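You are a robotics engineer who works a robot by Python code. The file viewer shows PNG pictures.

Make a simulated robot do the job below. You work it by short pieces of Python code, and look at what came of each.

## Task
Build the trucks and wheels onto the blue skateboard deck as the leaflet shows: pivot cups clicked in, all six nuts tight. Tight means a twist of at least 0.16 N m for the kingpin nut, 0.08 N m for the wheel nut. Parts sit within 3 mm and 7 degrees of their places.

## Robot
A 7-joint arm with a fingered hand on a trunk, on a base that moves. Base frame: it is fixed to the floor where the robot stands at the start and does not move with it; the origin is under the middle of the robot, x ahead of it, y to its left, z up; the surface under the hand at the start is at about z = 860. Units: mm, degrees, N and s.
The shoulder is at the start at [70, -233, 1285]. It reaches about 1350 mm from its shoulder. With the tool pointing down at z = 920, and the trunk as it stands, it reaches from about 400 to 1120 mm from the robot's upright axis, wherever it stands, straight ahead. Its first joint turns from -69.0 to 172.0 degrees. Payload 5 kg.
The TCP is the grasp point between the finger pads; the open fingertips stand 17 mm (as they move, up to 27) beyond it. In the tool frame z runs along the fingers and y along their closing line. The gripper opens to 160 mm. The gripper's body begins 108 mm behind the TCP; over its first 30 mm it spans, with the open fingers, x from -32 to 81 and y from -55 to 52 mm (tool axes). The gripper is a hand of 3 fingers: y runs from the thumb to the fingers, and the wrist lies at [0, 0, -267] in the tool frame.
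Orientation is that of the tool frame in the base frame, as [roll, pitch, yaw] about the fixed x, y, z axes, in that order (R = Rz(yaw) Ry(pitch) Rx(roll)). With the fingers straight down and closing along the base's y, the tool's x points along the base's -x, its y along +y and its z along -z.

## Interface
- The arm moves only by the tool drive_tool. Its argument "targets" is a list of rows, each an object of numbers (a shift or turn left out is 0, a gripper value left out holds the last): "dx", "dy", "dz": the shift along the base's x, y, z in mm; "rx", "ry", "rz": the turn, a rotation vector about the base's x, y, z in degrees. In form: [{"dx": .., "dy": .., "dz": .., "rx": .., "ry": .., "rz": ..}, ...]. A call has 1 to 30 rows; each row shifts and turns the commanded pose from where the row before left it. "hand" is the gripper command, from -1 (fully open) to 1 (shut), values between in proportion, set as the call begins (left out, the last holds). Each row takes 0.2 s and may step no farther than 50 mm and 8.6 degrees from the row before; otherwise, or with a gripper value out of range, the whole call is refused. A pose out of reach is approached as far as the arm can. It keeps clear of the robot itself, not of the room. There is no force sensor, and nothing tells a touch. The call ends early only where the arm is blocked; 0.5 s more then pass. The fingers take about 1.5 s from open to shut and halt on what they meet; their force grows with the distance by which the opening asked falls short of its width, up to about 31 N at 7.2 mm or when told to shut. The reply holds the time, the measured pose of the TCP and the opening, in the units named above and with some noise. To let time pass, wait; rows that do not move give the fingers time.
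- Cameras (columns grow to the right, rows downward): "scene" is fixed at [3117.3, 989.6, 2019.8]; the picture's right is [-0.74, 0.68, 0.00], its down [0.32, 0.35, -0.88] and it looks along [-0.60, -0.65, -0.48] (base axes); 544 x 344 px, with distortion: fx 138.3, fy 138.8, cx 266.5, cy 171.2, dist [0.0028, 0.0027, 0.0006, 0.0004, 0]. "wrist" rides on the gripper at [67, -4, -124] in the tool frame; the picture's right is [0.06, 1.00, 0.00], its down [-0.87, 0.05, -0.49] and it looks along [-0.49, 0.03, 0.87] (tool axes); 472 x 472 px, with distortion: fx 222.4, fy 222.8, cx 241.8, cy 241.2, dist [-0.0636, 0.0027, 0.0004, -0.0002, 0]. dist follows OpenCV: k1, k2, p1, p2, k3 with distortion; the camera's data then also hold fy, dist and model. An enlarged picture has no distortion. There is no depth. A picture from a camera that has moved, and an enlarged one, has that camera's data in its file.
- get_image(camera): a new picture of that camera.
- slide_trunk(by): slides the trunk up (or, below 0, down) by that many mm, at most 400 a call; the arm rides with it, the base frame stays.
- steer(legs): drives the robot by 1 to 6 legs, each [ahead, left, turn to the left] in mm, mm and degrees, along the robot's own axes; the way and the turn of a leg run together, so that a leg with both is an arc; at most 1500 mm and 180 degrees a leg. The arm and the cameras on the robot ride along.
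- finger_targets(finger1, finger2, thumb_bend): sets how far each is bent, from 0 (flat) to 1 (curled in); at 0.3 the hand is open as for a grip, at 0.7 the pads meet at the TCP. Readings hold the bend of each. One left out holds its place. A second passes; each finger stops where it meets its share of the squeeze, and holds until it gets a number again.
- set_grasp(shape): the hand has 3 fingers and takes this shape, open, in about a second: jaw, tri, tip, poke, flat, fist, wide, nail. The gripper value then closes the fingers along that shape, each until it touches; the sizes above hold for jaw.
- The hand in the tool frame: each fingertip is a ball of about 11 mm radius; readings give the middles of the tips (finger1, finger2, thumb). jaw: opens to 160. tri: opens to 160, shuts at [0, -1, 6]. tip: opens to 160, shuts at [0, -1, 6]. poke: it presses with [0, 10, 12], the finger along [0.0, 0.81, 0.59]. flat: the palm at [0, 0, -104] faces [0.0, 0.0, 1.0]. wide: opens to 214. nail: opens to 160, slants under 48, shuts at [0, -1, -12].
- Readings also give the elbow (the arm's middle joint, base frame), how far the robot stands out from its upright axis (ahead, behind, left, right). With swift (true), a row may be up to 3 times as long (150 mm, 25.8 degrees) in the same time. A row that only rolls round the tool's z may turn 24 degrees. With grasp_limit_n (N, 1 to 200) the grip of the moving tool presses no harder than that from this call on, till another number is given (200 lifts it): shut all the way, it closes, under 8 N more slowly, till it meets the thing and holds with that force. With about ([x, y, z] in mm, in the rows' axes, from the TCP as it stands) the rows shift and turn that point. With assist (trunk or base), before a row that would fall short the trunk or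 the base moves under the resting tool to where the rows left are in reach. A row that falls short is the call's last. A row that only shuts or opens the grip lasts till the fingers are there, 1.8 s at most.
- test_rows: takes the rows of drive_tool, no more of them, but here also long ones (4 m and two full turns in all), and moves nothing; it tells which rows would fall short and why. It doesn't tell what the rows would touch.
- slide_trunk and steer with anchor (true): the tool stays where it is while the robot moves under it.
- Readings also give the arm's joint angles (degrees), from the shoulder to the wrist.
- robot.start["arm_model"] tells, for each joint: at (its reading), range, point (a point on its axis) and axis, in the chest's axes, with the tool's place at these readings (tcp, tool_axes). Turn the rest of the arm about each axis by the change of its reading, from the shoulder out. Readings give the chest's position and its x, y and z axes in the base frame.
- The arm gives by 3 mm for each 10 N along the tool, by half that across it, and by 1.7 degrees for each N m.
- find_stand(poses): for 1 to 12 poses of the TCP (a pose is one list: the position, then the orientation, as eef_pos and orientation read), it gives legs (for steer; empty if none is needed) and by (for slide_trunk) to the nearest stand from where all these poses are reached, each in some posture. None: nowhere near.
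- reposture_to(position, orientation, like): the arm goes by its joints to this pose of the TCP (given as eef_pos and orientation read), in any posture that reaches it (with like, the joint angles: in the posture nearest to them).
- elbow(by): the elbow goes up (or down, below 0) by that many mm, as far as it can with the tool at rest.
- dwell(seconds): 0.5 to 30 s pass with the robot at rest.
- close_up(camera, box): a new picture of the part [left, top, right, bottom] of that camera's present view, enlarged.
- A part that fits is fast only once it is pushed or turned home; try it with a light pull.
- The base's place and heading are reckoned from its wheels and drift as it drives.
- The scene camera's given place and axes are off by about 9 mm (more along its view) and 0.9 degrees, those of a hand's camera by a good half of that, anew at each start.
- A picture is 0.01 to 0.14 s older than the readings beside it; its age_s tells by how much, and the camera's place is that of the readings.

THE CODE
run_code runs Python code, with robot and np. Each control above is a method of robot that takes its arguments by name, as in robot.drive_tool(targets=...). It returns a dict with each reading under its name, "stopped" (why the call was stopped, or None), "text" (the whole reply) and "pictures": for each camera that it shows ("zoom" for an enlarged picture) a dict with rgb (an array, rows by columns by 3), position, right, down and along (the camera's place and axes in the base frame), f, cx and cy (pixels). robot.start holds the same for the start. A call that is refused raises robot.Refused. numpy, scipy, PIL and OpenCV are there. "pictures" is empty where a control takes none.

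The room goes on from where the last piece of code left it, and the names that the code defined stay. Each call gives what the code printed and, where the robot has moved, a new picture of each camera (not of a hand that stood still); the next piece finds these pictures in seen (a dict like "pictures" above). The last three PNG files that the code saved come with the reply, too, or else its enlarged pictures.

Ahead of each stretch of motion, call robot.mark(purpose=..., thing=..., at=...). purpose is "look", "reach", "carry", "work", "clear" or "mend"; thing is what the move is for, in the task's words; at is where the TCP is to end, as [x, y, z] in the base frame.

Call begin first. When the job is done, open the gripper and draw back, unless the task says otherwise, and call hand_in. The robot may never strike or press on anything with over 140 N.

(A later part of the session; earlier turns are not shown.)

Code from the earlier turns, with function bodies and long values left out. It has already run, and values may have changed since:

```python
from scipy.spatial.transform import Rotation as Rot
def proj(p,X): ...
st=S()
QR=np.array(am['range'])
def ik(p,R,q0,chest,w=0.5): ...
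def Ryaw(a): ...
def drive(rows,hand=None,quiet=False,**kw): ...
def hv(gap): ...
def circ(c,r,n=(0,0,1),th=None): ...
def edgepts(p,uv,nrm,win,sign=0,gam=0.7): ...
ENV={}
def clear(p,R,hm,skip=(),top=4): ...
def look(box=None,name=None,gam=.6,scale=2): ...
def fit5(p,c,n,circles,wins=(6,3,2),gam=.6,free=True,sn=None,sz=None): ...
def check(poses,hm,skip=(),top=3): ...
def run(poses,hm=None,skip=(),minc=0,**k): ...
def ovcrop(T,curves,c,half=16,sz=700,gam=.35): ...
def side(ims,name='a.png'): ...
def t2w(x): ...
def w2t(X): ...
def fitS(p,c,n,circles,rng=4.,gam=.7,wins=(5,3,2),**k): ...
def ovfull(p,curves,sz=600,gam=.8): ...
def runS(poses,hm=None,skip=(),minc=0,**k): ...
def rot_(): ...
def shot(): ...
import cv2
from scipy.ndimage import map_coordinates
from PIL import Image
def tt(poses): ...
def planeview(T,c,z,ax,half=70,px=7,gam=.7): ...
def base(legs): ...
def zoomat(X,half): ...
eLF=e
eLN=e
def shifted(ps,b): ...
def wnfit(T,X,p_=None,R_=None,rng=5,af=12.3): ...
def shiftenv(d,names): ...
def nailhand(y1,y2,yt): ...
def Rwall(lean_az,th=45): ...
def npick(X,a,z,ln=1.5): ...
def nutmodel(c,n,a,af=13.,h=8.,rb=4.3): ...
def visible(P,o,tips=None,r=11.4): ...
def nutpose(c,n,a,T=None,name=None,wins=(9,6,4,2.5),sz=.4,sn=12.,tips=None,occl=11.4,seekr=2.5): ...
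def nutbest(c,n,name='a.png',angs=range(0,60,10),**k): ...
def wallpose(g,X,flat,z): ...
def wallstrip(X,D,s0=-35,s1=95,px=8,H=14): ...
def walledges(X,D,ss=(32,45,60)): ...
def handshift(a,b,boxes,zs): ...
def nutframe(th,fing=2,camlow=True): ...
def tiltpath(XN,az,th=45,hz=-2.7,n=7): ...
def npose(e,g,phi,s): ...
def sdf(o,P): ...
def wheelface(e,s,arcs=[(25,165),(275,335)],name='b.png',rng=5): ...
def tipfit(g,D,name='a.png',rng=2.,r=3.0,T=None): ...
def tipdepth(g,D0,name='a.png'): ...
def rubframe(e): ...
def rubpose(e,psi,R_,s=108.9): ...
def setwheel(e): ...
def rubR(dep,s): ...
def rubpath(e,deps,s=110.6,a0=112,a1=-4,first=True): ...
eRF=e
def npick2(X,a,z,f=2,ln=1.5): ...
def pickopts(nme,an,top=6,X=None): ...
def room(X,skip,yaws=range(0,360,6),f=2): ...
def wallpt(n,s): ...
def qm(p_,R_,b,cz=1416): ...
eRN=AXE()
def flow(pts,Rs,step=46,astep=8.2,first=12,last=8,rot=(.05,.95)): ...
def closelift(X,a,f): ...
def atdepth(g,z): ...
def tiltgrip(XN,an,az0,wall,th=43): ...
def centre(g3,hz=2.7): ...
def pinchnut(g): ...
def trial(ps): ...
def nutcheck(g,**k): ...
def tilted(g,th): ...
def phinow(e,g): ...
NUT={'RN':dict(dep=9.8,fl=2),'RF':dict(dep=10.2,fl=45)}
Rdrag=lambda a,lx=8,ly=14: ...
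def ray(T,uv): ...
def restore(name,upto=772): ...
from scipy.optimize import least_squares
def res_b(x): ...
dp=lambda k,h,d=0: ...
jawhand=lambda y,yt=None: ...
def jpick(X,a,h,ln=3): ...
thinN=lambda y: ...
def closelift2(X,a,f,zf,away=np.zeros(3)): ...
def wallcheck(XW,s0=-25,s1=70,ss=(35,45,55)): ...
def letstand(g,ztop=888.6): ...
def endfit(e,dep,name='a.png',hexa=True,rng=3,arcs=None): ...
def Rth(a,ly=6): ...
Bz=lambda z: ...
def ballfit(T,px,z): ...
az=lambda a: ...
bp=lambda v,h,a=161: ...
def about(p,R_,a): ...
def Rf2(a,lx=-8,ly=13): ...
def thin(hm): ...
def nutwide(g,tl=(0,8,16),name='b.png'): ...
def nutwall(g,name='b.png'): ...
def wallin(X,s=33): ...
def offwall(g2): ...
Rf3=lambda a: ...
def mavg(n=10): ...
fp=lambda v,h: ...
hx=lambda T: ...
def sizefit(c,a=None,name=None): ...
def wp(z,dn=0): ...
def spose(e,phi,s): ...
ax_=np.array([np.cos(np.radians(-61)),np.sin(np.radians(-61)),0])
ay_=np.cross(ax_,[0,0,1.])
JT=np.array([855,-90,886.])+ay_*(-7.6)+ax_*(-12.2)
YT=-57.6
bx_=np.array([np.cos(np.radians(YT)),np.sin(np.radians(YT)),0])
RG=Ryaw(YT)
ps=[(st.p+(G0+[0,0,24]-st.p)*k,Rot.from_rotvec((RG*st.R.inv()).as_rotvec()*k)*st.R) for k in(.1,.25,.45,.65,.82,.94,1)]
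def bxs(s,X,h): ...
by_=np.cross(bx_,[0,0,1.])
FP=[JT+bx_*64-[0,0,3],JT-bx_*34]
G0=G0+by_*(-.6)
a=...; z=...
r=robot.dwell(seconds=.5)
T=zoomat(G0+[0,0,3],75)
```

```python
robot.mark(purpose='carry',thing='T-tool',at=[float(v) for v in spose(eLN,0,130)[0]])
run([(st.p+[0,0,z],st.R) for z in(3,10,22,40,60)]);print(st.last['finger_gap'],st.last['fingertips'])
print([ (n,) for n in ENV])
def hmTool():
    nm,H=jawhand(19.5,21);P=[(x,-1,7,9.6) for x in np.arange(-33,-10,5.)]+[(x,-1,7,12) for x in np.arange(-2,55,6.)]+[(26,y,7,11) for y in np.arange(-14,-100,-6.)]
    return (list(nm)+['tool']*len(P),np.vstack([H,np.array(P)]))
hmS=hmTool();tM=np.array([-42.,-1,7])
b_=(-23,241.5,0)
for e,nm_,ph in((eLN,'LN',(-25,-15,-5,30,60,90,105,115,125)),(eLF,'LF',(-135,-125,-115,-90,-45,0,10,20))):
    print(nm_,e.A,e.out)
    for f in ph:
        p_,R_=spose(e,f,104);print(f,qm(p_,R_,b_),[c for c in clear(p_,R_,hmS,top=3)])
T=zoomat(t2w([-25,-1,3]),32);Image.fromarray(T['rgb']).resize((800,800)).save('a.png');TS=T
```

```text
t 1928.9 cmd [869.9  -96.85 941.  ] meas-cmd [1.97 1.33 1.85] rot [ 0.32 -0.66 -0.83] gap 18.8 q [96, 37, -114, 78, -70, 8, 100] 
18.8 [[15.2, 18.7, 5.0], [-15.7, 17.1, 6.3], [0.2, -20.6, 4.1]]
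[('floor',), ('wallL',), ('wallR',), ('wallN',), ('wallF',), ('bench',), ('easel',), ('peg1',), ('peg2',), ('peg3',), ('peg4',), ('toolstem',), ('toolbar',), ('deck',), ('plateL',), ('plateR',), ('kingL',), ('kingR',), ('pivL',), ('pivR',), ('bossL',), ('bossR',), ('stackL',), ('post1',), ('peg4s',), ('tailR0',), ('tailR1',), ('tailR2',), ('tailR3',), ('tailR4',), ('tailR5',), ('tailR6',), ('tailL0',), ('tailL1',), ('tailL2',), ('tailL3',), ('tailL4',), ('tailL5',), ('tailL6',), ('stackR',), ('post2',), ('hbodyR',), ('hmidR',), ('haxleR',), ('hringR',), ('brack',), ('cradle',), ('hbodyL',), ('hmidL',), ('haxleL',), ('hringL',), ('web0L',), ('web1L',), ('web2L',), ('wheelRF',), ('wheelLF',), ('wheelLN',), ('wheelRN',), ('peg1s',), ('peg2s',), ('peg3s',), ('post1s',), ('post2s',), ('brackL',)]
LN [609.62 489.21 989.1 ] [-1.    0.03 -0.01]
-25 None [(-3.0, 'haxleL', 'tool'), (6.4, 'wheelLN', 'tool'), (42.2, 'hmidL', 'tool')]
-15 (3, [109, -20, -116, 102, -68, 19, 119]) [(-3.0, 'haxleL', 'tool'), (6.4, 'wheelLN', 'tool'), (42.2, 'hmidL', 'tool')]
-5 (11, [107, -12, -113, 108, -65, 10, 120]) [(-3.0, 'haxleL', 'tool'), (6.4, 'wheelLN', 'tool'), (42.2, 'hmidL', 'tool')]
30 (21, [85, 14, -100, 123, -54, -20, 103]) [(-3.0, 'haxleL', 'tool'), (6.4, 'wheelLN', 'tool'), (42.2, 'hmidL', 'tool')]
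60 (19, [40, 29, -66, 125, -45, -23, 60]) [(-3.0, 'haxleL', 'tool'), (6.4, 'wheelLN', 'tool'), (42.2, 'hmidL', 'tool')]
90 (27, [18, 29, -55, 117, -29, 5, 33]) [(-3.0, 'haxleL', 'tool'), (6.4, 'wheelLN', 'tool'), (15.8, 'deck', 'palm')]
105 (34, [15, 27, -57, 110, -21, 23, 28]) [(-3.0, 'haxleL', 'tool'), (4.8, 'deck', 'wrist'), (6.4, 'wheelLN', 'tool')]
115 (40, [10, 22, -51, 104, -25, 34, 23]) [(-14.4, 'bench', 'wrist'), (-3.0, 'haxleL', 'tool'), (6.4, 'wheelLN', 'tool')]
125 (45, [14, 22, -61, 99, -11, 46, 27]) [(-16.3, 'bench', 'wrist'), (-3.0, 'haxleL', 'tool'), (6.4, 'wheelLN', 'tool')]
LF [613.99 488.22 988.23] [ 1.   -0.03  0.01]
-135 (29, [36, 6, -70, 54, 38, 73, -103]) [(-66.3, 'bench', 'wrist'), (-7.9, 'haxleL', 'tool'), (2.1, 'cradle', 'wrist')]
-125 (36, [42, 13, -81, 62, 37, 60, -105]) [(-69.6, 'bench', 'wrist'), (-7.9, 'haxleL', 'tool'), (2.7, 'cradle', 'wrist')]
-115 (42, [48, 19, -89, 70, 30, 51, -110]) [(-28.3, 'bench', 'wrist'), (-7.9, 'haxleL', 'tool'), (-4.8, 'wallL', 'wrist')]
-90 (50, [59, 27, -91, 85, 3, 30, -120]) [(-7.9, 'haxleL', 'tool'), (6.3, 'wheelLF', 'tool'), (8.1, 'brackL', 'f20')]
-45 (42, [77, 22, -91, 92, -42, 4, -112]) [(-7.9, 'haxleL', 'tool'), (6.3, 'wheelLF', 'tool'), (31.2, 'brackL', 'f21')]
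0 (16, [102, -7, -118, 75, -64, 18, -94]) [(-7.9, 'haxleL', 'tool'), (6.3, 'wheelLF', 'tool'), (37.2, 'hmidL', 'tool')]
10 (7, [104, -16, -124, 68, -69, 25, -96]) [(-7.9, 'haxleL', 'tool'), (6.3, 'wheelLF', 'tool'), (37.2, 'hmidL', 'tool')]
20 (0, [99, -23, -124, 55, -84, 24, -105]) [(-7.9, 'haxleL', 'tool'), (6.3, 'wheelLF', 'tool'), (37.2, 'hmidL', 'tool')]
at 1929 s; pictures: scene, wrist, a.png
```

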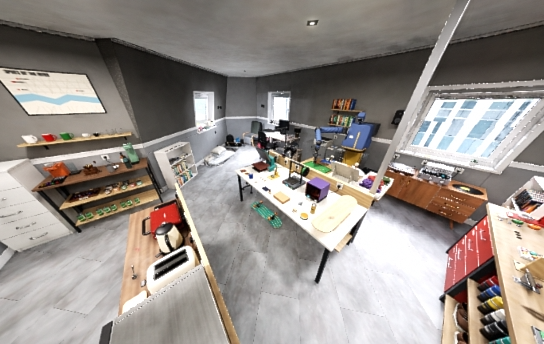

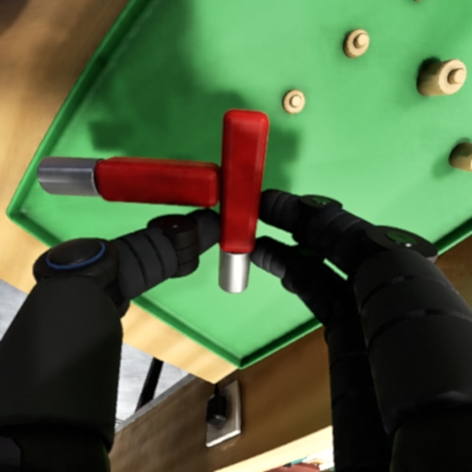

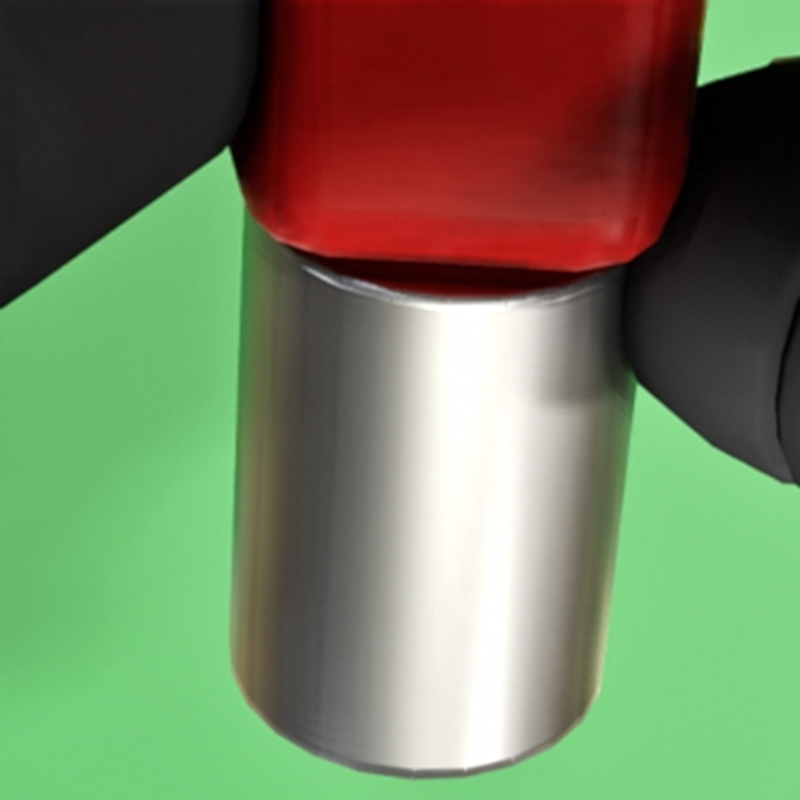

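```python
import time
ENV.pop('toolstem',None);ENV.pop('toolbar',None)
SK=('haxleL','haxleR','wheelLN','wheelLF','wheelRN','wheelRF')
for e,nm_ in((eLN,'LN'),(eLF,'LF'),(eRN,'RN'),(eRF,'RF')):
    print(nm_,[(f,)+clear(*spose(e,f,101),hmS,SK,1)[0] for f in(-105,-100,-95,-90,-80,80,90,95,100,105)])
def rng_(e,b,cz,f0):
    """range of phi that the arm follows from f0, with the joints 6 deg or more off their ends"""
    Q=Rot.from_euler('z',-b[2],degrees=True);p_,R_=spose(e,f0,104);s=qm(p_,R_,b,cz)
    if s is None or s[0]<6: return None
    out=[]
    for sg in(-1,1):
        q=np.array(s[1],float);f=f0
        while abs(f)<105:
            p_,R_=spose(e,f+sg*7.5,104);q,er=ik(Q.apply(p_-[b[0],b[1],cz])-[7,0,0],Q*R_,q,np.zeros(3),w=2.)
            if er>2.5 or np.min(np.minimum(q-QR[:,0],QR[:,1]-q))<6: break
            f+=sg*7.5
        out.append(f)
    return out
t0=time.time()
for b,cz in[((-23,241.5,0),1416),((-23,241.5,0),1516),((-23,241.5,0),1316),((-23,320,0),1416),((-23,400,0),1416),((-23,400,0),1500),((-23,500,0),1416),((-23,241.5,15),1416),((10,280,15),1416),((-23,100,0),1416),((-37,0,0),1416),((-37,-100,0),1416)]:
    print(b,cz,[(nm_,rng_(e,b,cz,f0)) for e,nm_,f0 in((eLN,'LN',30),(eLF,'LF',-30),(eRN,'RN',0),(eRF,'RF',0))],round(time.time()-t0))
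    if time.time()-t0>150: break
p=robot.close_up(camera='scene',box=[300,100,400,200])['pictures']['zoom'];Image.fromarray(p['rgb']).resize((900,900),Image.BICUBIC).save('a.png')
```

```text
LN [(-105, 15.1, 'tailL0', 'f20'), (-100, 15.1, 'tailL0', 'f20'), (-95, 15.1, 'tailL0', 'f20'), (-90, 15.2, 'tailL0', 'f20'), (-80, 17.0, 'tailL0', 'f20'), (80, 29.6, 'deck', 'th0'), (90, 13.2, 'deck', 'palm'), (95, 8.4, 'deck', 'palm'), (100, 1.9, 'deck', 'wrist'), (105, 1.8, 'deck', 'wrist')]
LF [(-105, 5.2, 'brackL', 'f20'), (-100, 5.1, 'brackL', 'f20'), (-95, 5.1, 'brackL', 'f20'), (-90, 5.1, 'brackL', 'f20'), (-80, 6.2, 'brackL', 'f20'), (80, 21.0, 'bench', 'tool'), (90, 19.5, 'bench', 'tool'), (95, 18.1, 'tailL2', 'palm'), (100, 11.4, 'tailL2', 'palm'), (105, 8.0, 'tailL2', 'palm')]
RN [(-105, 10.2, 'deck', 'wrist'), (-100, 9.3, 'deck', 'wrist'), (-95, 13.5, 'deck', 'palm'), (-90, 16.5, 'deck', 'palm'), (-80, 18.6, 'deck', 'f20'), (80, 34.9, 'tailR0', 'th0'), (90, 34.1, 'tailR0', 'th0'), (95, 28.4, 'tailR2', 'palm'), (100, 23.5, 'tailR2', 'palm'), (105, 17.9, 'bench', 'wrist')]
RF [(-105, -0.9, 'wallN', 'wrist'), (-100, 5.5, 'tailR0', 'f20'), (-95, 5.6, 'tailR0', 'f20'), (-90, 5.7, 'tailR0', 'f20'), (-80, 8.2, 'tailR0', 'f20'), (80, 0.4, 'wallN', 'tool'), (90, -0.3, 'wallN', 'tool'), (95, 0.5, 'wallN', 'tool'), (100, 0.1, 'deck', 'wrist'), (105, -0.3, 'deck', 'wrist')]
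(-23, 241.5, 0) 1416 [('LN', [-7.5, 105.0]), ('LF', [-105.0, 7.5]), ('RN', None), ('RF', [-105.0, 30.0])] 7
(-23, 241.5, 0) 1516 [('LN', [-7.5, 105.0]), ('LF', [-105.0, 7.5]), ('RN', [-37.5, 105.0]), ('RF', [-105.0, 30.0])] 14
(-23, 241.5, 0) 1316 [('LN', [-7.5, 105.0]), ('LF', [-105.0, 7.5]), ('RN', None), ('RF', [-105.0, 22.5])] 20
(-23, 320, 0) 1416 [('LN', [-15.0, 105.0]), ('LF', [-105.0, 15.0]), ('RN', None), ('RF', [-105.0, 22.5])] 26
(-23, 400, 0) 1416 [('LN', [-22.5, 105.0]), ('LF', [-105.0, 22.5]), ('RN', None), ('RF', [-105.0, 22.5])] 33
(-23, 400, 0) 1500 [('LN', [-22.5, 105.0]), ('LF', [-105.0, 22.5]), ('RN', [-22.5, 105.0]), ('RF', [-105.0, 30.0])] 42
(-23, 500, 0) 1416 [('LN', [-37.5, 105.0]), ('LF', [-105.0, 30.0]), ('RN', None), ('RF', [-105.0, 22.5])] 52
(-23, 241.5, 15) 1416 [('LN', [-30.0, 105.0]), ('LF', [-105.0, 22.5]), ('RN', None), ('RF', [-105.0, 22.5])] 63
(10, 280, 15) 1416 [('LN', [-30.0, 37.5]), ('LF', [-105.0, 30.0]), ('RN', None), ('RF', [-105.0, 22.5])] 73
(-23, 100, 0) 1416 [('LN', [7.5, 105.0]), ('LF', [-105.0, -7.5]), ('RN', [-37.5, 0]), ('RF', [-105.0, 30.0])] 83
(-37, 0, 0) 1416 [('LN', [22.5, 105.0]), ('LF', [-105.0, -22.5]), ('RN', [-30.0, 105.0]), ('RF', [-105.0, 30.0])] 94
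(-37, -100, 0) 1416 [('LN', None), ('LF', None), ('RN', [-15.0, 105.0]), ('RF', [-105.0, 15.0])] 101
at 1929 s; pictures: a.png
```

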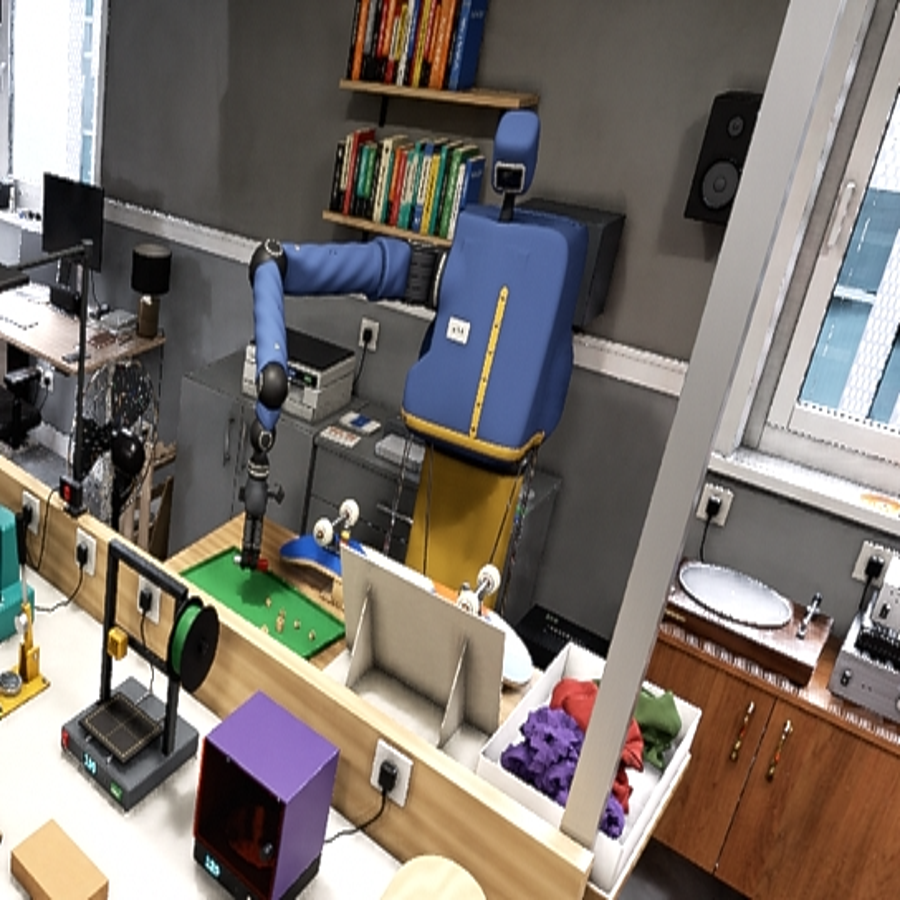

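```python
import re
def sweep(e,b,dz,f0,lo,hi):
    res=[]
    for sg,lim in((-1,lo),(1,hi)):
        F=list(np.arange(f0,lim+sg*.1,sg*5.))[:27];p0,R0=spose(e,f0,125);mid=Rot.from_rotvec((R0*st.R.inv()).as_rotvec()*.5)*st.R
        ps_=shifted([(p0+[60,0,110],mid),(p0+[0,0,60],R0)]+[spose(e,f,103) for f in F],b);ps_=[(p-[0,0,dz],R) for p,R in ps_];t=tt(ps_)
        if t.startswith('every row'): res.append(F[-1])
        else:
            m=re.search(r'[Rr]ows? (\d+)',t);i=int(m.group(1)) if m else -1;res.append((F[i-4] if i>=4 else None,t[:110]) if not res or True else 0)
    return res
t0=time.time()
for b,dz in[((-30,480),0),((-30,480),80),((-30,560),0),((-30,560),80),((-30,640),50)]:
    print(b,dz)
    for e,nm_,f0,lo,hi in((eLN,'LN',30,-50,95),(eLF,'LF',-30,-100,45),(eRN,'RN',30,-50,100),(eRF,'RF',-30,-95,50)):
        print('  ',nm_,sweep(e,b,dz,f0,lo,hi),round(time.time()-t0))
p=robot.close_up(camera='scene',box=[300,100,400,200])['pictures']['zoom'];H_,W_=p['rgb'].shape[:2]
def gray(u,v,z):
    d=np.array(p['along'])+np.array(p['right'])*(u*W_/900-p['cx'])/p['f']+np.array(p['down'])*(v*H_/900-p['cy'])/p['f'];o=np.array(p['position']);return (o+d*(z-o[2])/d[2]).round()
print([(z,gray(660,620,z),gray(900,715,z)) for z in(600,700,800)]);print('floor edge',gray(715,868,0),gray(660,835,0),gray(612,645,250),gray(535,603,250))
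```

```text
(-30, 480) 0
   LN [np.float64(-50.0), np.float64(95.0)] 0
   LF [(None, 'would fall short: row 2, 3, 4, 5, 6, 7, 8, 9, 10, 11, 12, 13, 14, 15, 16, 17 (row 2: joint 5, 7 at its end (1 '), (None, 'would fall short: row 2, 3, 4, 5, 6, 7, 8, 9, 10, 11, 12, 13, 14, 15, 16, 17, 18 (row 2: joint 5, 7 at its end')] 2
   RN [(np.float64(-45.0), 'would fall short: row 19 (row 19: joint 3, 5 at its end (1 is at the shoulder); short by 2.0 mm and 5.0 degree'), np.float64(100.0)] 2
   RF [(None, 'would fall short: row 2, 3, 4, 5, 6, 7, 8, 9, 10, 11, 12, 13 (row 2: joint 5, 7 at its end (1 is at the should'), (None, 'would fall short: row 2, 3, 4, 5, 6, 7, 8, 9, 10, 11, 12, 13, 14, 15, 16, 17, 18, 19 (row 2: joint 5, 7 at its')] 3
(-30, 480) 80
   LN [np.float64(-50.0), np.float64(95.0)] 4
   LF [(None, 'would fall short: row 2, 3, 4, 5, 6, 7, 8, 9, 10, 11, 12, 13, 14, 15, 16, 17 (row 2: joint 5, 7 at its end (1 '), (None, 'would fall short: row 2, 3, 4, 5, 6, 7, 8, 9, 10, 11, 12, 13, 14, 15, 16, 17, 18 (row 2: joint 5, 7 at its end')] 5
   RN [(np.float64(-45.0), 'would fall short: row 19 (row 19: joint 3, 5 at its end (1 is at the shoulder); short by 2.0 mm and 6.0 degree'), np.float64(100.0)] 6
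   RF [(None, 'would fall short: row 2, 3, 4, 5, 6, 7, 8, 9, 10, 11 (row 2: joint 5, 7 at its end (1 is at the shoulder); sho'), (None, 'would fall short: row 2, 3, 4, 5, 6, 7, 8, 9, 10, 11, 12, 13, 14, 15, 16, 17, 18, 19 (row 2: joint 5, 7 at its')] 7
(-30, 560) 0
   LN [np.float64(-50.0), np.float64(95.0)] 7
   LF [(None, 'would fall short: row 2, 3, 4, 5, 6, 7, 8, 9, 10, 11, 12, 13, 14, 15, 16, 17 (row 2: joint 5, 7 at its end (1 '), (None, 'would fall short: row 2, 3, 4, 5, 6, 7, 8, 9, 10, 11, 12, 13, 14, 15, 16, 17, 18 (row 2: joint 5, 7 at its end')] 8
   RN [(np.float64(-35.0), 'would fall short: row 17, 18, 19 (row 17: joint 3, 5 at its end (1 is at the shoulder); short by 2.0 mm and 7.'), np.float64(100.0)] 9
   RF [(None, 'would fall short: row 2, 3, 4, 5, 6, 7, 8, 9, 10 (row 2: joint 5, 7 at its end (1 is at the shoulder); short b'), (None, 'would fall short: row 2, 3, 4, 5, 6, 7, 8, 9, 10, 11, 12, 13, 14, 15, 16, 17, 18, 19 (row 2: joint 5, 7 at its')] 10
(-30, 560) 80
   LN [np.float64(-50.0), np.float64(95.0)] 10
   LF [(None, 'would fall short: row 2, 3, 4, 5, 6, 7, 8, 9, 10, 11, 12, 13, 14, 15, 16, 17 (row 2: joint 5, 7 at its end (1 '), (None, 'would fall short: row 2, 3, 4, 5, 6, 7, 8, 9, 10, 11, 12, 13, 14, 15, 16, 17, 18 (row 2: joint 5, 7 at its end')] 11
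   RN [(np.float64(-40.0), 'would fall short: row 18, 19 (row 18: joint 3, 5 at its end (1 is at the shoulder); short by 1.0 mm and 7.0 de'), np.float64(100.0)] 12
   RF [(None, 'would fall short: row 2, 3, 4, 5, 6, 7, 8 (row 2: joint 5, 7 at its end (1 is at the shoulder); short by 27.0 '), (None, 'would fall short: row 2, 3, 4, 5, 6, 7, 8, 9, 10, 11, 12, 13, 14, 15, 16, 17, 18, 19 (row 2: joint 5, 7 at its')] 13
(-30, 640) 50
   LN [np.float64(-50.0), np.float64(95.0)] 14
   LF [(None, 'would fall short: row 2, 3, 4, 5, 6, 7, 8, 9, 10, 11, 12, 13, 14, 15, 16, 17 (row 2: joint 5, 7 at its end (1 '), (None, 'would fall short: row 2, 3, 4, 5, 6, 7, 8, 9, 10, 11, 12, 13, 14, 15, 16, 17, 18 (row 2: joint 5, 7 at its end')] 15
   RN [(np.float64(-30.0), 'would fall short: row 16, 17, 18, 19 (row 16: joint 3, 5 at its end (1 is at the shoulder); short by 1.0 mm an'), np.float64(100.0)] 16
   RF [(None, 'would fall short: row 2, 3, 4, 5, 6, 14, 15, 16 (row 2: joint 5, 7 at its end (1 is at the shoulder); short by'), (None, 'would fall short: row 2, 3, 4, 5, 6, 7, 8, 9, 10, 11, 12, 13, 14, 15, 16, 17, 18, 19 (row 2: joint 5, 7 at its')] 16
[(600, array([-688.,  788.,  600.]), array([-737., 1435.,  600.])), (700, array([-420.,  802.,  700.]), array([-466., 1404.,  700.])), (800, array([-152.,  816.,  800.]), array([-194., 1372.,  800.]))]
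floor edge [-768. 1151.    0.] [-776.  972.   -0.] [-1264.   622.   250.] [-1314.   293.   250.]
at 1929 s; pictures: scene, wrist, 6414_zoom.png
```

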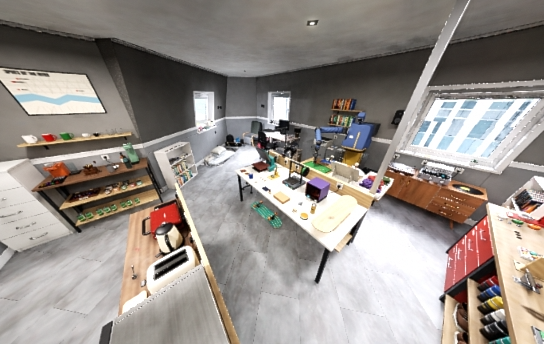

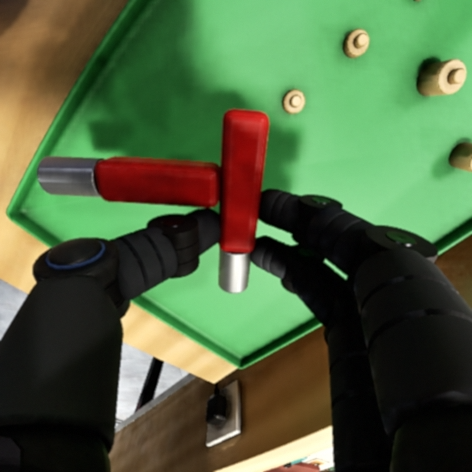

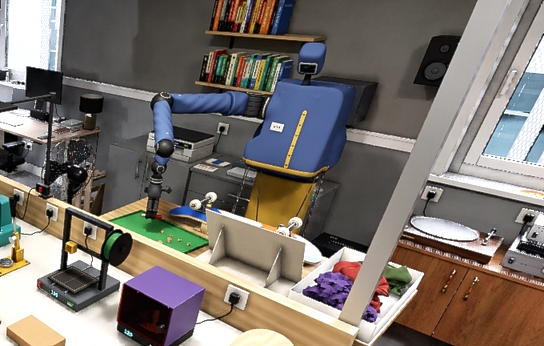

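```python
def sweep(e,b,dz,f0,lo,hi):
    res=[];far=e.out[0]>0
    for sg,lim in((-1,lo),(1,hi)):
        F=list(np.arange(f0,lim+sg*.1,sg*4.))[:25];p0,R0=spose(e,f0,125)
        pre=[(np.r_[680,p0[1]*.5+50,1100],Ryaw(20)),(p0+[0,0,110],Ryaw(100))] if far else [(np.r_[700,p0[1]*.5,1100],Ryaw(-30)),(p0+[40,0,110],Ryaw(0))]
        ps_=shifted(pre+[(p0+[0,0,60],R0)]+[spose(e,f,103) for f in F],b);ps_=[(p-[0,0,dz],R) for p,R in ps_];t=tt(ps_)
        if t.startswith('every row'): res.append(int(F[-1]))
        else:
            m=re.search(r'[Rr]ows? (\d+)',t);i=int(m.group(1)) if m else -1;j=re.search(r'\(row \d+: ([^(;]*)',t);res.append((int(F[i-5]) if i>=5 else 'row%d'%i,j and j.group(1)[:22]))
    return res
for b,dz in[((-23,241.5),0),((-23,241.5),80),((-30,320),0),((-30,320),80),((-30,400),0),((-30,400),80),((-30,460),40),((-30,100),0),((-30,100),80)]:
    print(b,dz)
    for e,nm_,f0,lo,hi in((eLN,'LN',30,-50,95),(eLF,'LF',-30,-100,50),(eRN,'RN',30,-50,100),(eRF,'RF',-30,-95,50)):
        print('  ',nm_,sweep(e,b,dz,f0,lo,hi))
print(NUT,[ (e.A.round(1),e.out.round(3)) for e in(eRN,eRF)])
```

```text
(-23, 241.5) 0
   LN [(-26, 'joint 2, 5 at its end '), 94]
   LF [-98, (18, 'joint 2, 5 at its end ')]
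   RN [('row3', 'joint 3, 4 at its end '), ('row3', 'joint 3, 4 at its end ')]
   RF [-94, 50]
(-23, 241.5) 80
   LN [(-22, 'joint 2, 5 at its end '), 94]
   LF [-98, (18, 'joint 2, 5 at its end ')]
   RN [-50, 98]
   RF [-94, 50]
(-30, 320) 0
   LN [(-34, 'joint 2, 5 at its end '), 94]
   LF [-98, (30, 'joint 2, 5 at its end ')]
   RN [-50, 98]
   RF [-94, 50]
(-30, 320) 80
   LN [(-34, 'joint 2, 5 at its end '), 94]
   LF [-98, (26, 'joint 2, 5 at its end ')]
   RN [-50, 98]
   RF [-94, 50]
(-30, 400) 0
   LN [(-42, 'joint 2, 5 at its end '), 94]
   LF [-98, (38, 'joint 2, 5 at its end ')]
   RN [-50, 98]
   RF [-94, (46, 'joint 3, 5 at its end ')]
(-30, 400) 80
   LN [(-42, 'joint 2, 5 at its end '), 94]
   LF [-98, (38, 'joint 2, 5 at its end ')]
   RN [-50, 98]
   RF [-94, 50]
(-30, 460) 40
   LN [(-46, 'joint 2, 5 at its end '), 94]
   LF [-98, (42, 'joint 2, 3, 5 at its e')]
   RN [(-46, 'joint 3, 5 at its end '), 98]
   RF [-94, 50]
(-30, 100) 0
   LN [(-6, 'joint 2, 5 at its end '), 94]
   LF [('row2', 'joint 2, 5 at its end '), ('row2', 'joint 2, 5 at its end ')]
   RN [('row3', 'joint 4 at its end '), ('row3', 'joint 4 at its end ')]
   RF [-94, (46, 'joint 3, 5 at its end ')]
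(-30, 100) 80
   LN [(-6, 'joint 2, 5 at its end '), 94]
   LF [('row2', 'joint 2, 5 at its end '), ('row2', 'joint 2, 5 at its end ')]
   RN [-50, 98]
   RF [-94, (46, 'joint 3, 5 at its end ')]
{'RN': {'dep': 9.8, 'fl': 2}, 'RF': {'dep': 10.2, 'fl': 45}, 'LN': {'dep': 9.9, 'fl': 48}, 'LF': {'dep': np.float64(9.89999999999999), 'fl': 34}} [(array([585. ,  55.5, 985.4]), array([-1.  ,  0.06,  0.01])), (array([592. ,  56.2, 990.3]), array([ 1.  , -0.06, -0.01]))]
at 1929 s; pictures: scene, wrist
```

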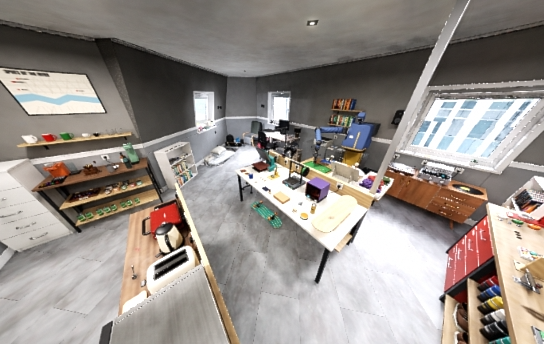

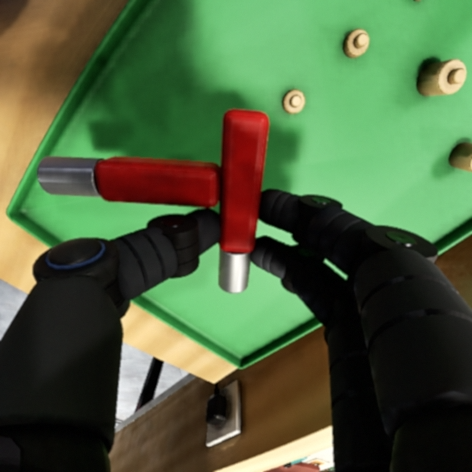

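```python
def sockfit(z0=6.3,name='b.png'):
    T=zoomat(t2w([-25,-1,3]),32);o=np.array(T['position']);v=np.array([-42.8,-1.8,10.35,.009])
    def model(v):
        n=np.array([1,v[3],0.]);n/=np.linalg.norm(n);c=np.array([v[0],v[1],z0]);w=o-c;w-=n*(w@n);L=np.linalg.norm(w);w/=L;u=np.cross(n,w);al=np.arccos(v[2]/L);P=[];Q=[]
        for sg in(-1,1):
            for x in np.linspace(1.5,17,14): r_=w*np.cos(al)+sg*u*np.sin(al);P.append(c+n*x+v[2]*r_);Q.append(P[-1]+r_*.1)
        for t in np.radians(np.linspace(-70,70,24)): r_=w*np.cos(t)+u*np.sin(t);P.append(c+v[2]*r_);Q.append(c+(v[2]+.1)*r_)
        a,b=proj(T,np.array(P)),proj(T,np.array(Q));N=b-a;tg=np.gradient(a[28:],axis=0);N[28:]=np.c_[tg[:,1],-tg[:,0]]*np.sign((np.c_[tg[:,1],-tg[:,0]]*N[28:]).sum(1))[:,None];return a,N/np.linalg.norm(N,axis=1)[:,None]
    for win in(8,4,3):
        a,N=model(v);E,ok=edgepts(T,a,N,win,0,.6);s=least_squares(lambda v:np.r_[((model(v)[0]-E)*N).sum(1)[ok],(v[3]-.009)*300],v,loss='cauchy',f_scale=.5);v=s.x
    if name: ovfull(T,[model(v)[0]],700,.8).save(name)
    print('socket',v.round(3),'res',np.median(abs(s.fun)).round(2));return v
v=sockfit();tM=np.array([v[0],v[1],6.3]);nM=np.array([1,v[3],0.]);nM/=np.linalg.norm(nM);rS=v[2]
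print(check([(st.p+[-5,190,0],st.R)],hmS))
p0,R0=spose(eRN,45,150)
robot.mark(purpose='carry',thing='T-tool',at=[float(x) for x in spose(eRN,-32,104)[0]])
base([[-5,190,0]])
ps=flow([st.p+[-40,0,70],(700,75,1085),(520,62,1090),p0+[0,0,40],p0],[Ryaw(-25),spose(eRN,15,150)[1],R0],step=70,astep=12)
print(len(ps),check(ps,hmS),tt(ps[:30]))
```

```text
socket [-42.72  -1.85  10.36   0.01] res 0.23
[(41.0, 'peg1s', 'tool', 0), (41.0, 'peg2s', 'tool', 0), (41.6, 'peg3s', 'tool', 0)]
base [-19.2, 242.8, -0.0] -> [-25.9, 433.8, 0.1]  cmd [865.31  98.1  941.  ] meas-cmd [ 2.23 -0.24  2.55] [ 0.09 -0.63 -0.83] t 1930.9
14 [(14.9, 'wheelRF', 'tool', 3), (20.2, 'haxleR', 'tool', 3), (43.1, 'wheelRN', 'tool', 10)] every row is in reach
fingertips at the last pose, as now bent (base frame): [[381.0, 77.0, 1005.0], [411.0, 76.0, 1003.0], [394.0, 49.0, 978.0]]
at 1931 s; pictures: scene, wrist, b.png
```

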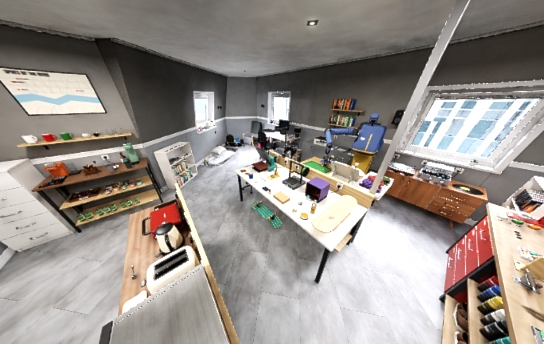

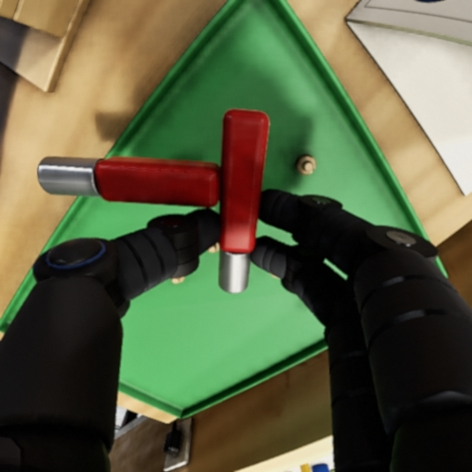

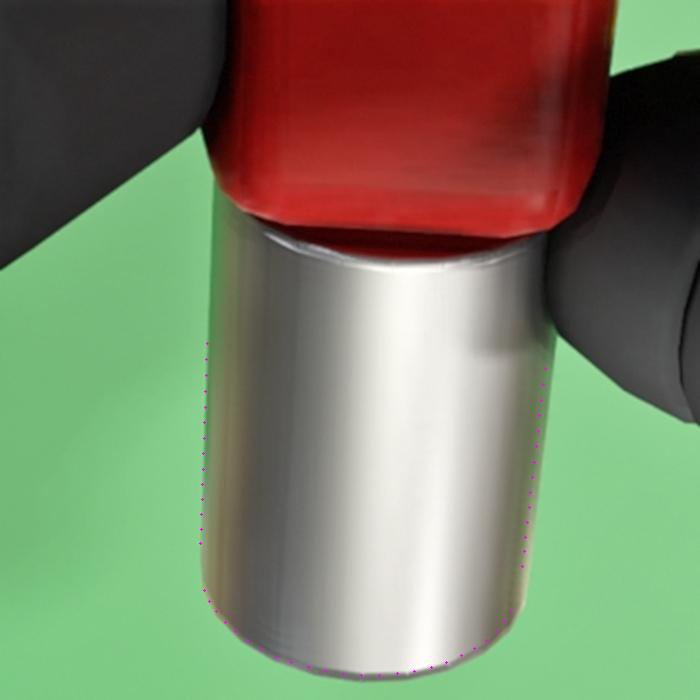

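```python
p0,R0=spose(eRN,45,150)
ps=flow([st.p+[-25,0,85],(720,80,1105),(520,62,1100),p0+[0,0,45],p0],[Ryaw(-25),spose(eRN,15,150)[1],R0],step=70,astep=12)
runS(ps,hmS,minc=20)
def occ():
    return [(tM+nM*x,rS+.8) for x in np.arange(8,60,4.)]
def vis2(P,o,r=12.5):
    m=visible(P,o,r=r);D=P-o
    for x in np.arange(0,40,1.):
        c=tM+nM*x;t=((c-o)@nM)/(D@nM);X=o+D*t[:,None];m&=~((np.linalg.norm(X-c,axis=1)<rS+.7)&(t<1))
    return m
def ringfit(e,rng=3,s0=97.,T=None):
    """wheel's outer rings in the tool frame, seen past the socket"""
    d=st.R.inv().apply(e.out);T=T or zoomat(e.A+e.out*(s0+3),44+rng);o=np.array(T['position']);c0=w2t(e.A+e.out*s0);v0=(c0-o)/((c0-o)@d)
    def arcs_(c):
        th=np.linspace(0,2*np.pi,72,endpoint=False);P=circ(c,17.5,d,th);m=vis2(P,o,13.5)
        for k in np.arange(0,14.1,2): m&=visible(P,o,[c+d*k],r=7.5)
        uv=proj(T,P)-proj(T,c);an=np.degrees(np.arctan2(uv[:,1],uv[:,0]));return [((a-3.2)%360,(a+3.2)%360) for a in an[m]]
    A_=arcs_(c0);f=min((fitS(T,c0+k*v0,d,[(18.45,0,A_,0),(16.55,0,A_,0)],rng=rng,free=False,sz=30,wins=(6,3,2,1.5)) for k in(-4,0,4)),key=lambda f:f['res'])
    A_=arcs_(f['c']);f=fit5(T,f['c'],d,[(18.45,0,A_,0),(16.55,0,A_,0)],free=False,sz=30,wins=(3,2,1.5));f['T']=T;f['d']=d;f['o']=o;return f
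f=ringfit(eRN,rng=11);X=t2w(f['c']);print('wheel centre',X,'off model',X-(eRN.A+eRN.out*97),f['res']);V1=(t2w(f['o']),X)
ovfull(f['T'],f['curves'],900,.7).save('a.png')
```

```text
clear [(40.8, 'haxleR', 'tool', 3), (41.4, 'wheelRF', 'tool', 3), (47.2, 'peg3s', 'tool', 0)] 15
t 1934.7 cmd [392.5   62.62 993.39] meas-cmd [ 2.18 -2.81  3.39] rot [ 0.64  0.18 -0.87] gap 18.5 q [104, 98, -124, 130, -50, 24, 36] 
wheel centre [494.11  69.03 987.65] off model [5.92 8.23 1.01] 0.3977120659070072
at 1935 s; pictures: scene, wrist, a.png
```

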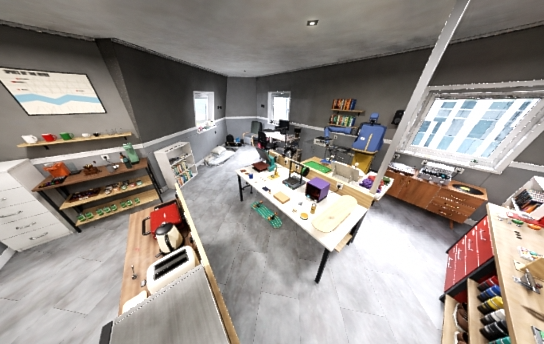

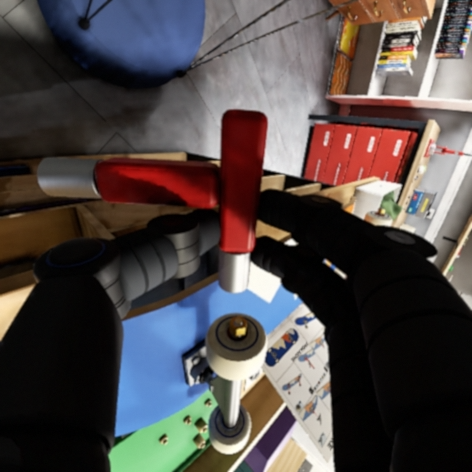

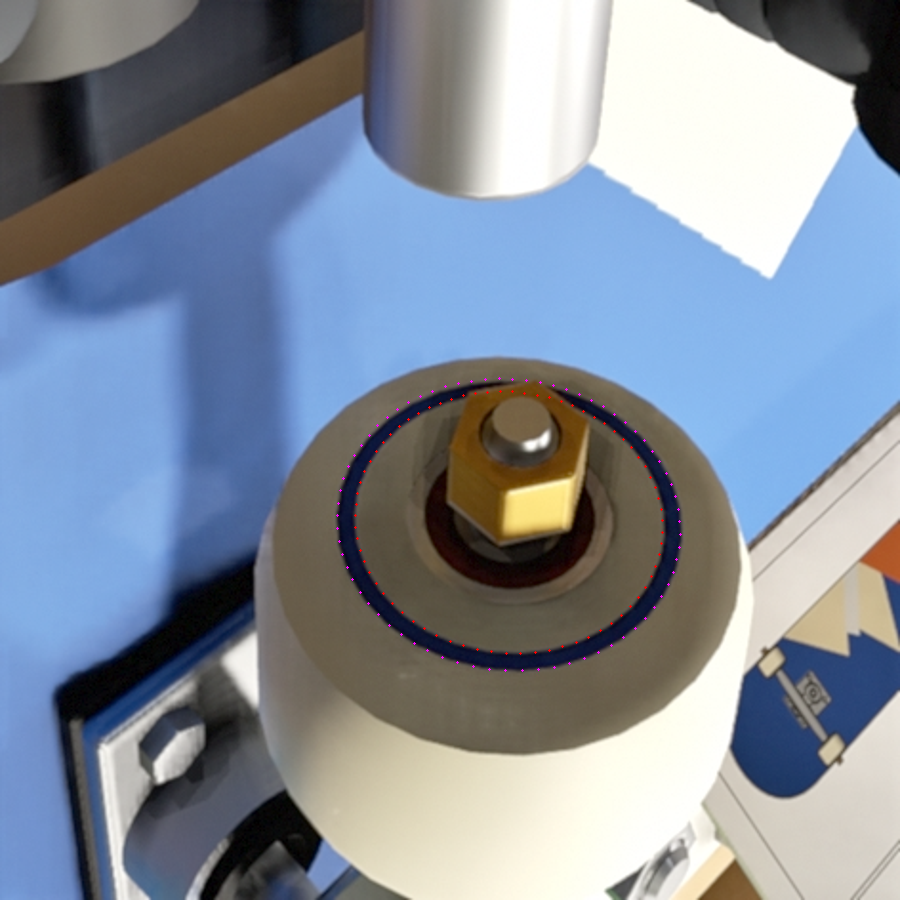

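```python
from scipy.optimize import minimize
def nutfit(e,h0=12.5,rng=3,name='a.png',hr=3.,tip=True,say=True):
    """ring, nut face and axle tip in the tool frame; psi = clockwise angle of a flat from the hand's up side"""
    f=ringfit(e,rng);d,o,c=f['d'],f['o'],f['c'];c=c+1.2*(c-o)/np.linalg.norm(c-o)
    T=zoomat(t2w(c+(h0-3)*d),17);G=cv2.GaussianBlur((T['rgb']/255.)**.6,(0,0),1.3)
    up=np.array([0,0,-1.]);up-=d*(up@d);up/=np.linalg.norm(up);rt=np.cross(up,d)
    def pts(h,dy,psi):
        cc=c+h*d+dy*rt;P=[];N=[]
        for k in range(6):
            t=np.radians(psi+60*k);u=np.cos(t)*up+np.sin(t)*rt;v=np.cross(d,u);ss=np.linspace(-.8,.8,8)[:,None]*3.753
            P.append(cc+6.5*u+ss*v);N.append(np.tile(u,(8,1)))
            if u@(o-cc)>15: P.append(cc-8*d+6.5*u+ss*v);N.append(np.tile(-d,(8,1)))
            t2=t+np.pi/6;w=np.cos(t2)*up+np.sin(t2)*rt;w2=np.cos(t+np.pi/3)*up+np.sin(t+np.pi/3)*rt
            if max(u@(o-cc),w2@(o-cc))>15: P.append(cc+7.5*w-np.linspace(1,7,6)[:,None]*d);N.append(np.tile(np.cross(d,w) if abs(w@rt)<.8 else w,(6,1)))
        return np.vstack(P),np.vstack(N)
    def score(P,N,m=None):
        m=vis2(P,o) if m is None else m
        if m.sum()<8: return 0
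        a=proj(T,P[m]);n=proj(T,P[m]+.1*N[m])-a;n*=1.5/np.linalg.norm(n,axis=1)[:,None];sm=lambda q:np.array([map_coordinates(G[:,:,j],q[:,::-1].T,order=1,mode='nearest') for j in range(3)])
        return np.mean(np.linalg.norm(sm(a+n)-sm(a-n),axis=0)**.6)
    def fast(P):
        D=P-o;m=np.ones(len(P),bool)
        for x in(0,4,9): cc=tM+nM*x;t=((cc-o)@nM)/(D@nM);m&=np.linalg.norm(o+D*t[:,None]-cc,axis=1)>rS+.5
        return m
    def S(v): P,N=pts(*v);return -score(P,N,fast(P))
    g=sorted((S((h,dy,ps_)),h,dy,ps_) for h in np.arange(h0-hr,h0+hr+.1,.4) for dy in(-.5,0,.5) for ps_ in range(-30,30,5))
    s=min((minimize(S,x[1:],method='Nelder-Mead',options=dict(initial_simplex=np.array(x[1:])+np.vstack([np.zeros(3),np.diag([.25,.25,3])]),xatol=.03,fatol=1e-4)) for x in g[:3]),key=lambda s:s.fun);h,dy,psi=s.x;psi=(psi+30)%60-30;cv=[proj(T,pts(h,dy,psi)[0])];ht=None
    if tip:
        th=np.linspace(0,2*np.pi,40,endpoint=False);U=np.cos(th)[:,None]*up+np.sin(th)[:,None]*rt;ht=max(np.arange(max(h+.5,11.5),17.5,.05),key=lambda k:score(c+k*d+dy*rt+3*U,U,fast(c+k*d+3*U)));cv.append(proj(T,c+ht*d+dy*rt+3*U))
    n_=c+h*d+dy*rt;off=n_-tM;lat=off-nM*(off@nM)
    if say: print('ring res %.2f | nut face %.2f over ring, dy %.2f, psi %.1f, score %.3f'%(f['res'],h,dy,psi,-s.fun),'tip',ht and round(ht,2),'| gap %.2f off y,z'%(-off@nM),lat[1:].round(2))
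    im=ovcrop(T,cv,c+(h-3)*d,14,600,.6)
    if name: side([ovfull(f['T'],f['curves'],600,.7),im],name)
    return dict(ring=t2w(c),nut=t2w(n_),h=h,ht=ht,psi=psi,dy=dy,o=t2w(o),lat=lat,gap=-off@nM,im=im,score=-s.fun)
n1=nutfit(eRN,rng=11,name='a.png');print(n1['ring'],n1['nut'])
eRN.A=n1['nut']-eRN.out*(97+n1['h']);print(eRN.A)
def arc(e,f0,f1,s0,s1,n=None,step=8.2):
    n=n or max(1,int(np.ceil(abs(f1-f0)/step)));return [spose(e,f0+(f1-f0)*k,s0+(s1-s0)*k) for k in np.arange(1,n+1)/n]
phiS=45+n1['psi'];phiS=(phiS+45)%60-45;print('start angle',phiS)
run(arc(eRN,45,phiS,152,130),hmS,minc=5)
n2=nutfit(eRN,name='b.png');print(n2['ring'],n2['nut'],n2['nut']-n1['nut'])
def tri2(a,b,k='nut'):
    u=a[k]-a['o'];v=b[k]-b['o'];u/=np.linalg.norm(u);v/=np.linalg.norm(v);t=np.linalg.lstsq(np.c_[u,-v],b[k]-a[k],rcond=None)[0];return t.round(2),(b[k]+v*t[1]-a[k]-u*t[0]).round(2)
print('along the sights, miss',tri2(n1,n2))
```

```text
ring res 0.40 | nut face 12.27 over ring, dy -0.38, psi -14.7, score 0.305 tip 14.52 | gap 47.10 off y,z [7.23 6.01]
[495.06  69.53 987.15] [482.82  70.47 987.57]
[591.92  64.51 986.15]
start angle -29.74405606816876
clear [(20.2, 'haxleR', 'tool', 9), (26.6, 'wheelRN', 'tool', 9), (53.9, 'deck', 'tool', 9)] 10
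t 1938.1 cmd [419.77  78.35 993.13] meas-cmd [ 2.56 -1.44  3.46] rot [ 0.87 -0.77 -0.76] gap 18.3 q [110, 33, -135, 142, -84, -7, 106] 
ring res 0.24 | nut face 11.82 over ring, dy 0.19, psi -1.7, score 0.313 tip 14.22 | gap 18.93 off y,z [-0.92  0.62]
[492.78  68.98 987.27] [480.97  69.46 987.52] [-1.85 -1.01 -0.06]
along the sights, miss (array([-2.23, -0.57]), array([-0.51,  0.22, -0.67]))
at 1938 s; pictures: scene, wrist, a.png, b.png
```

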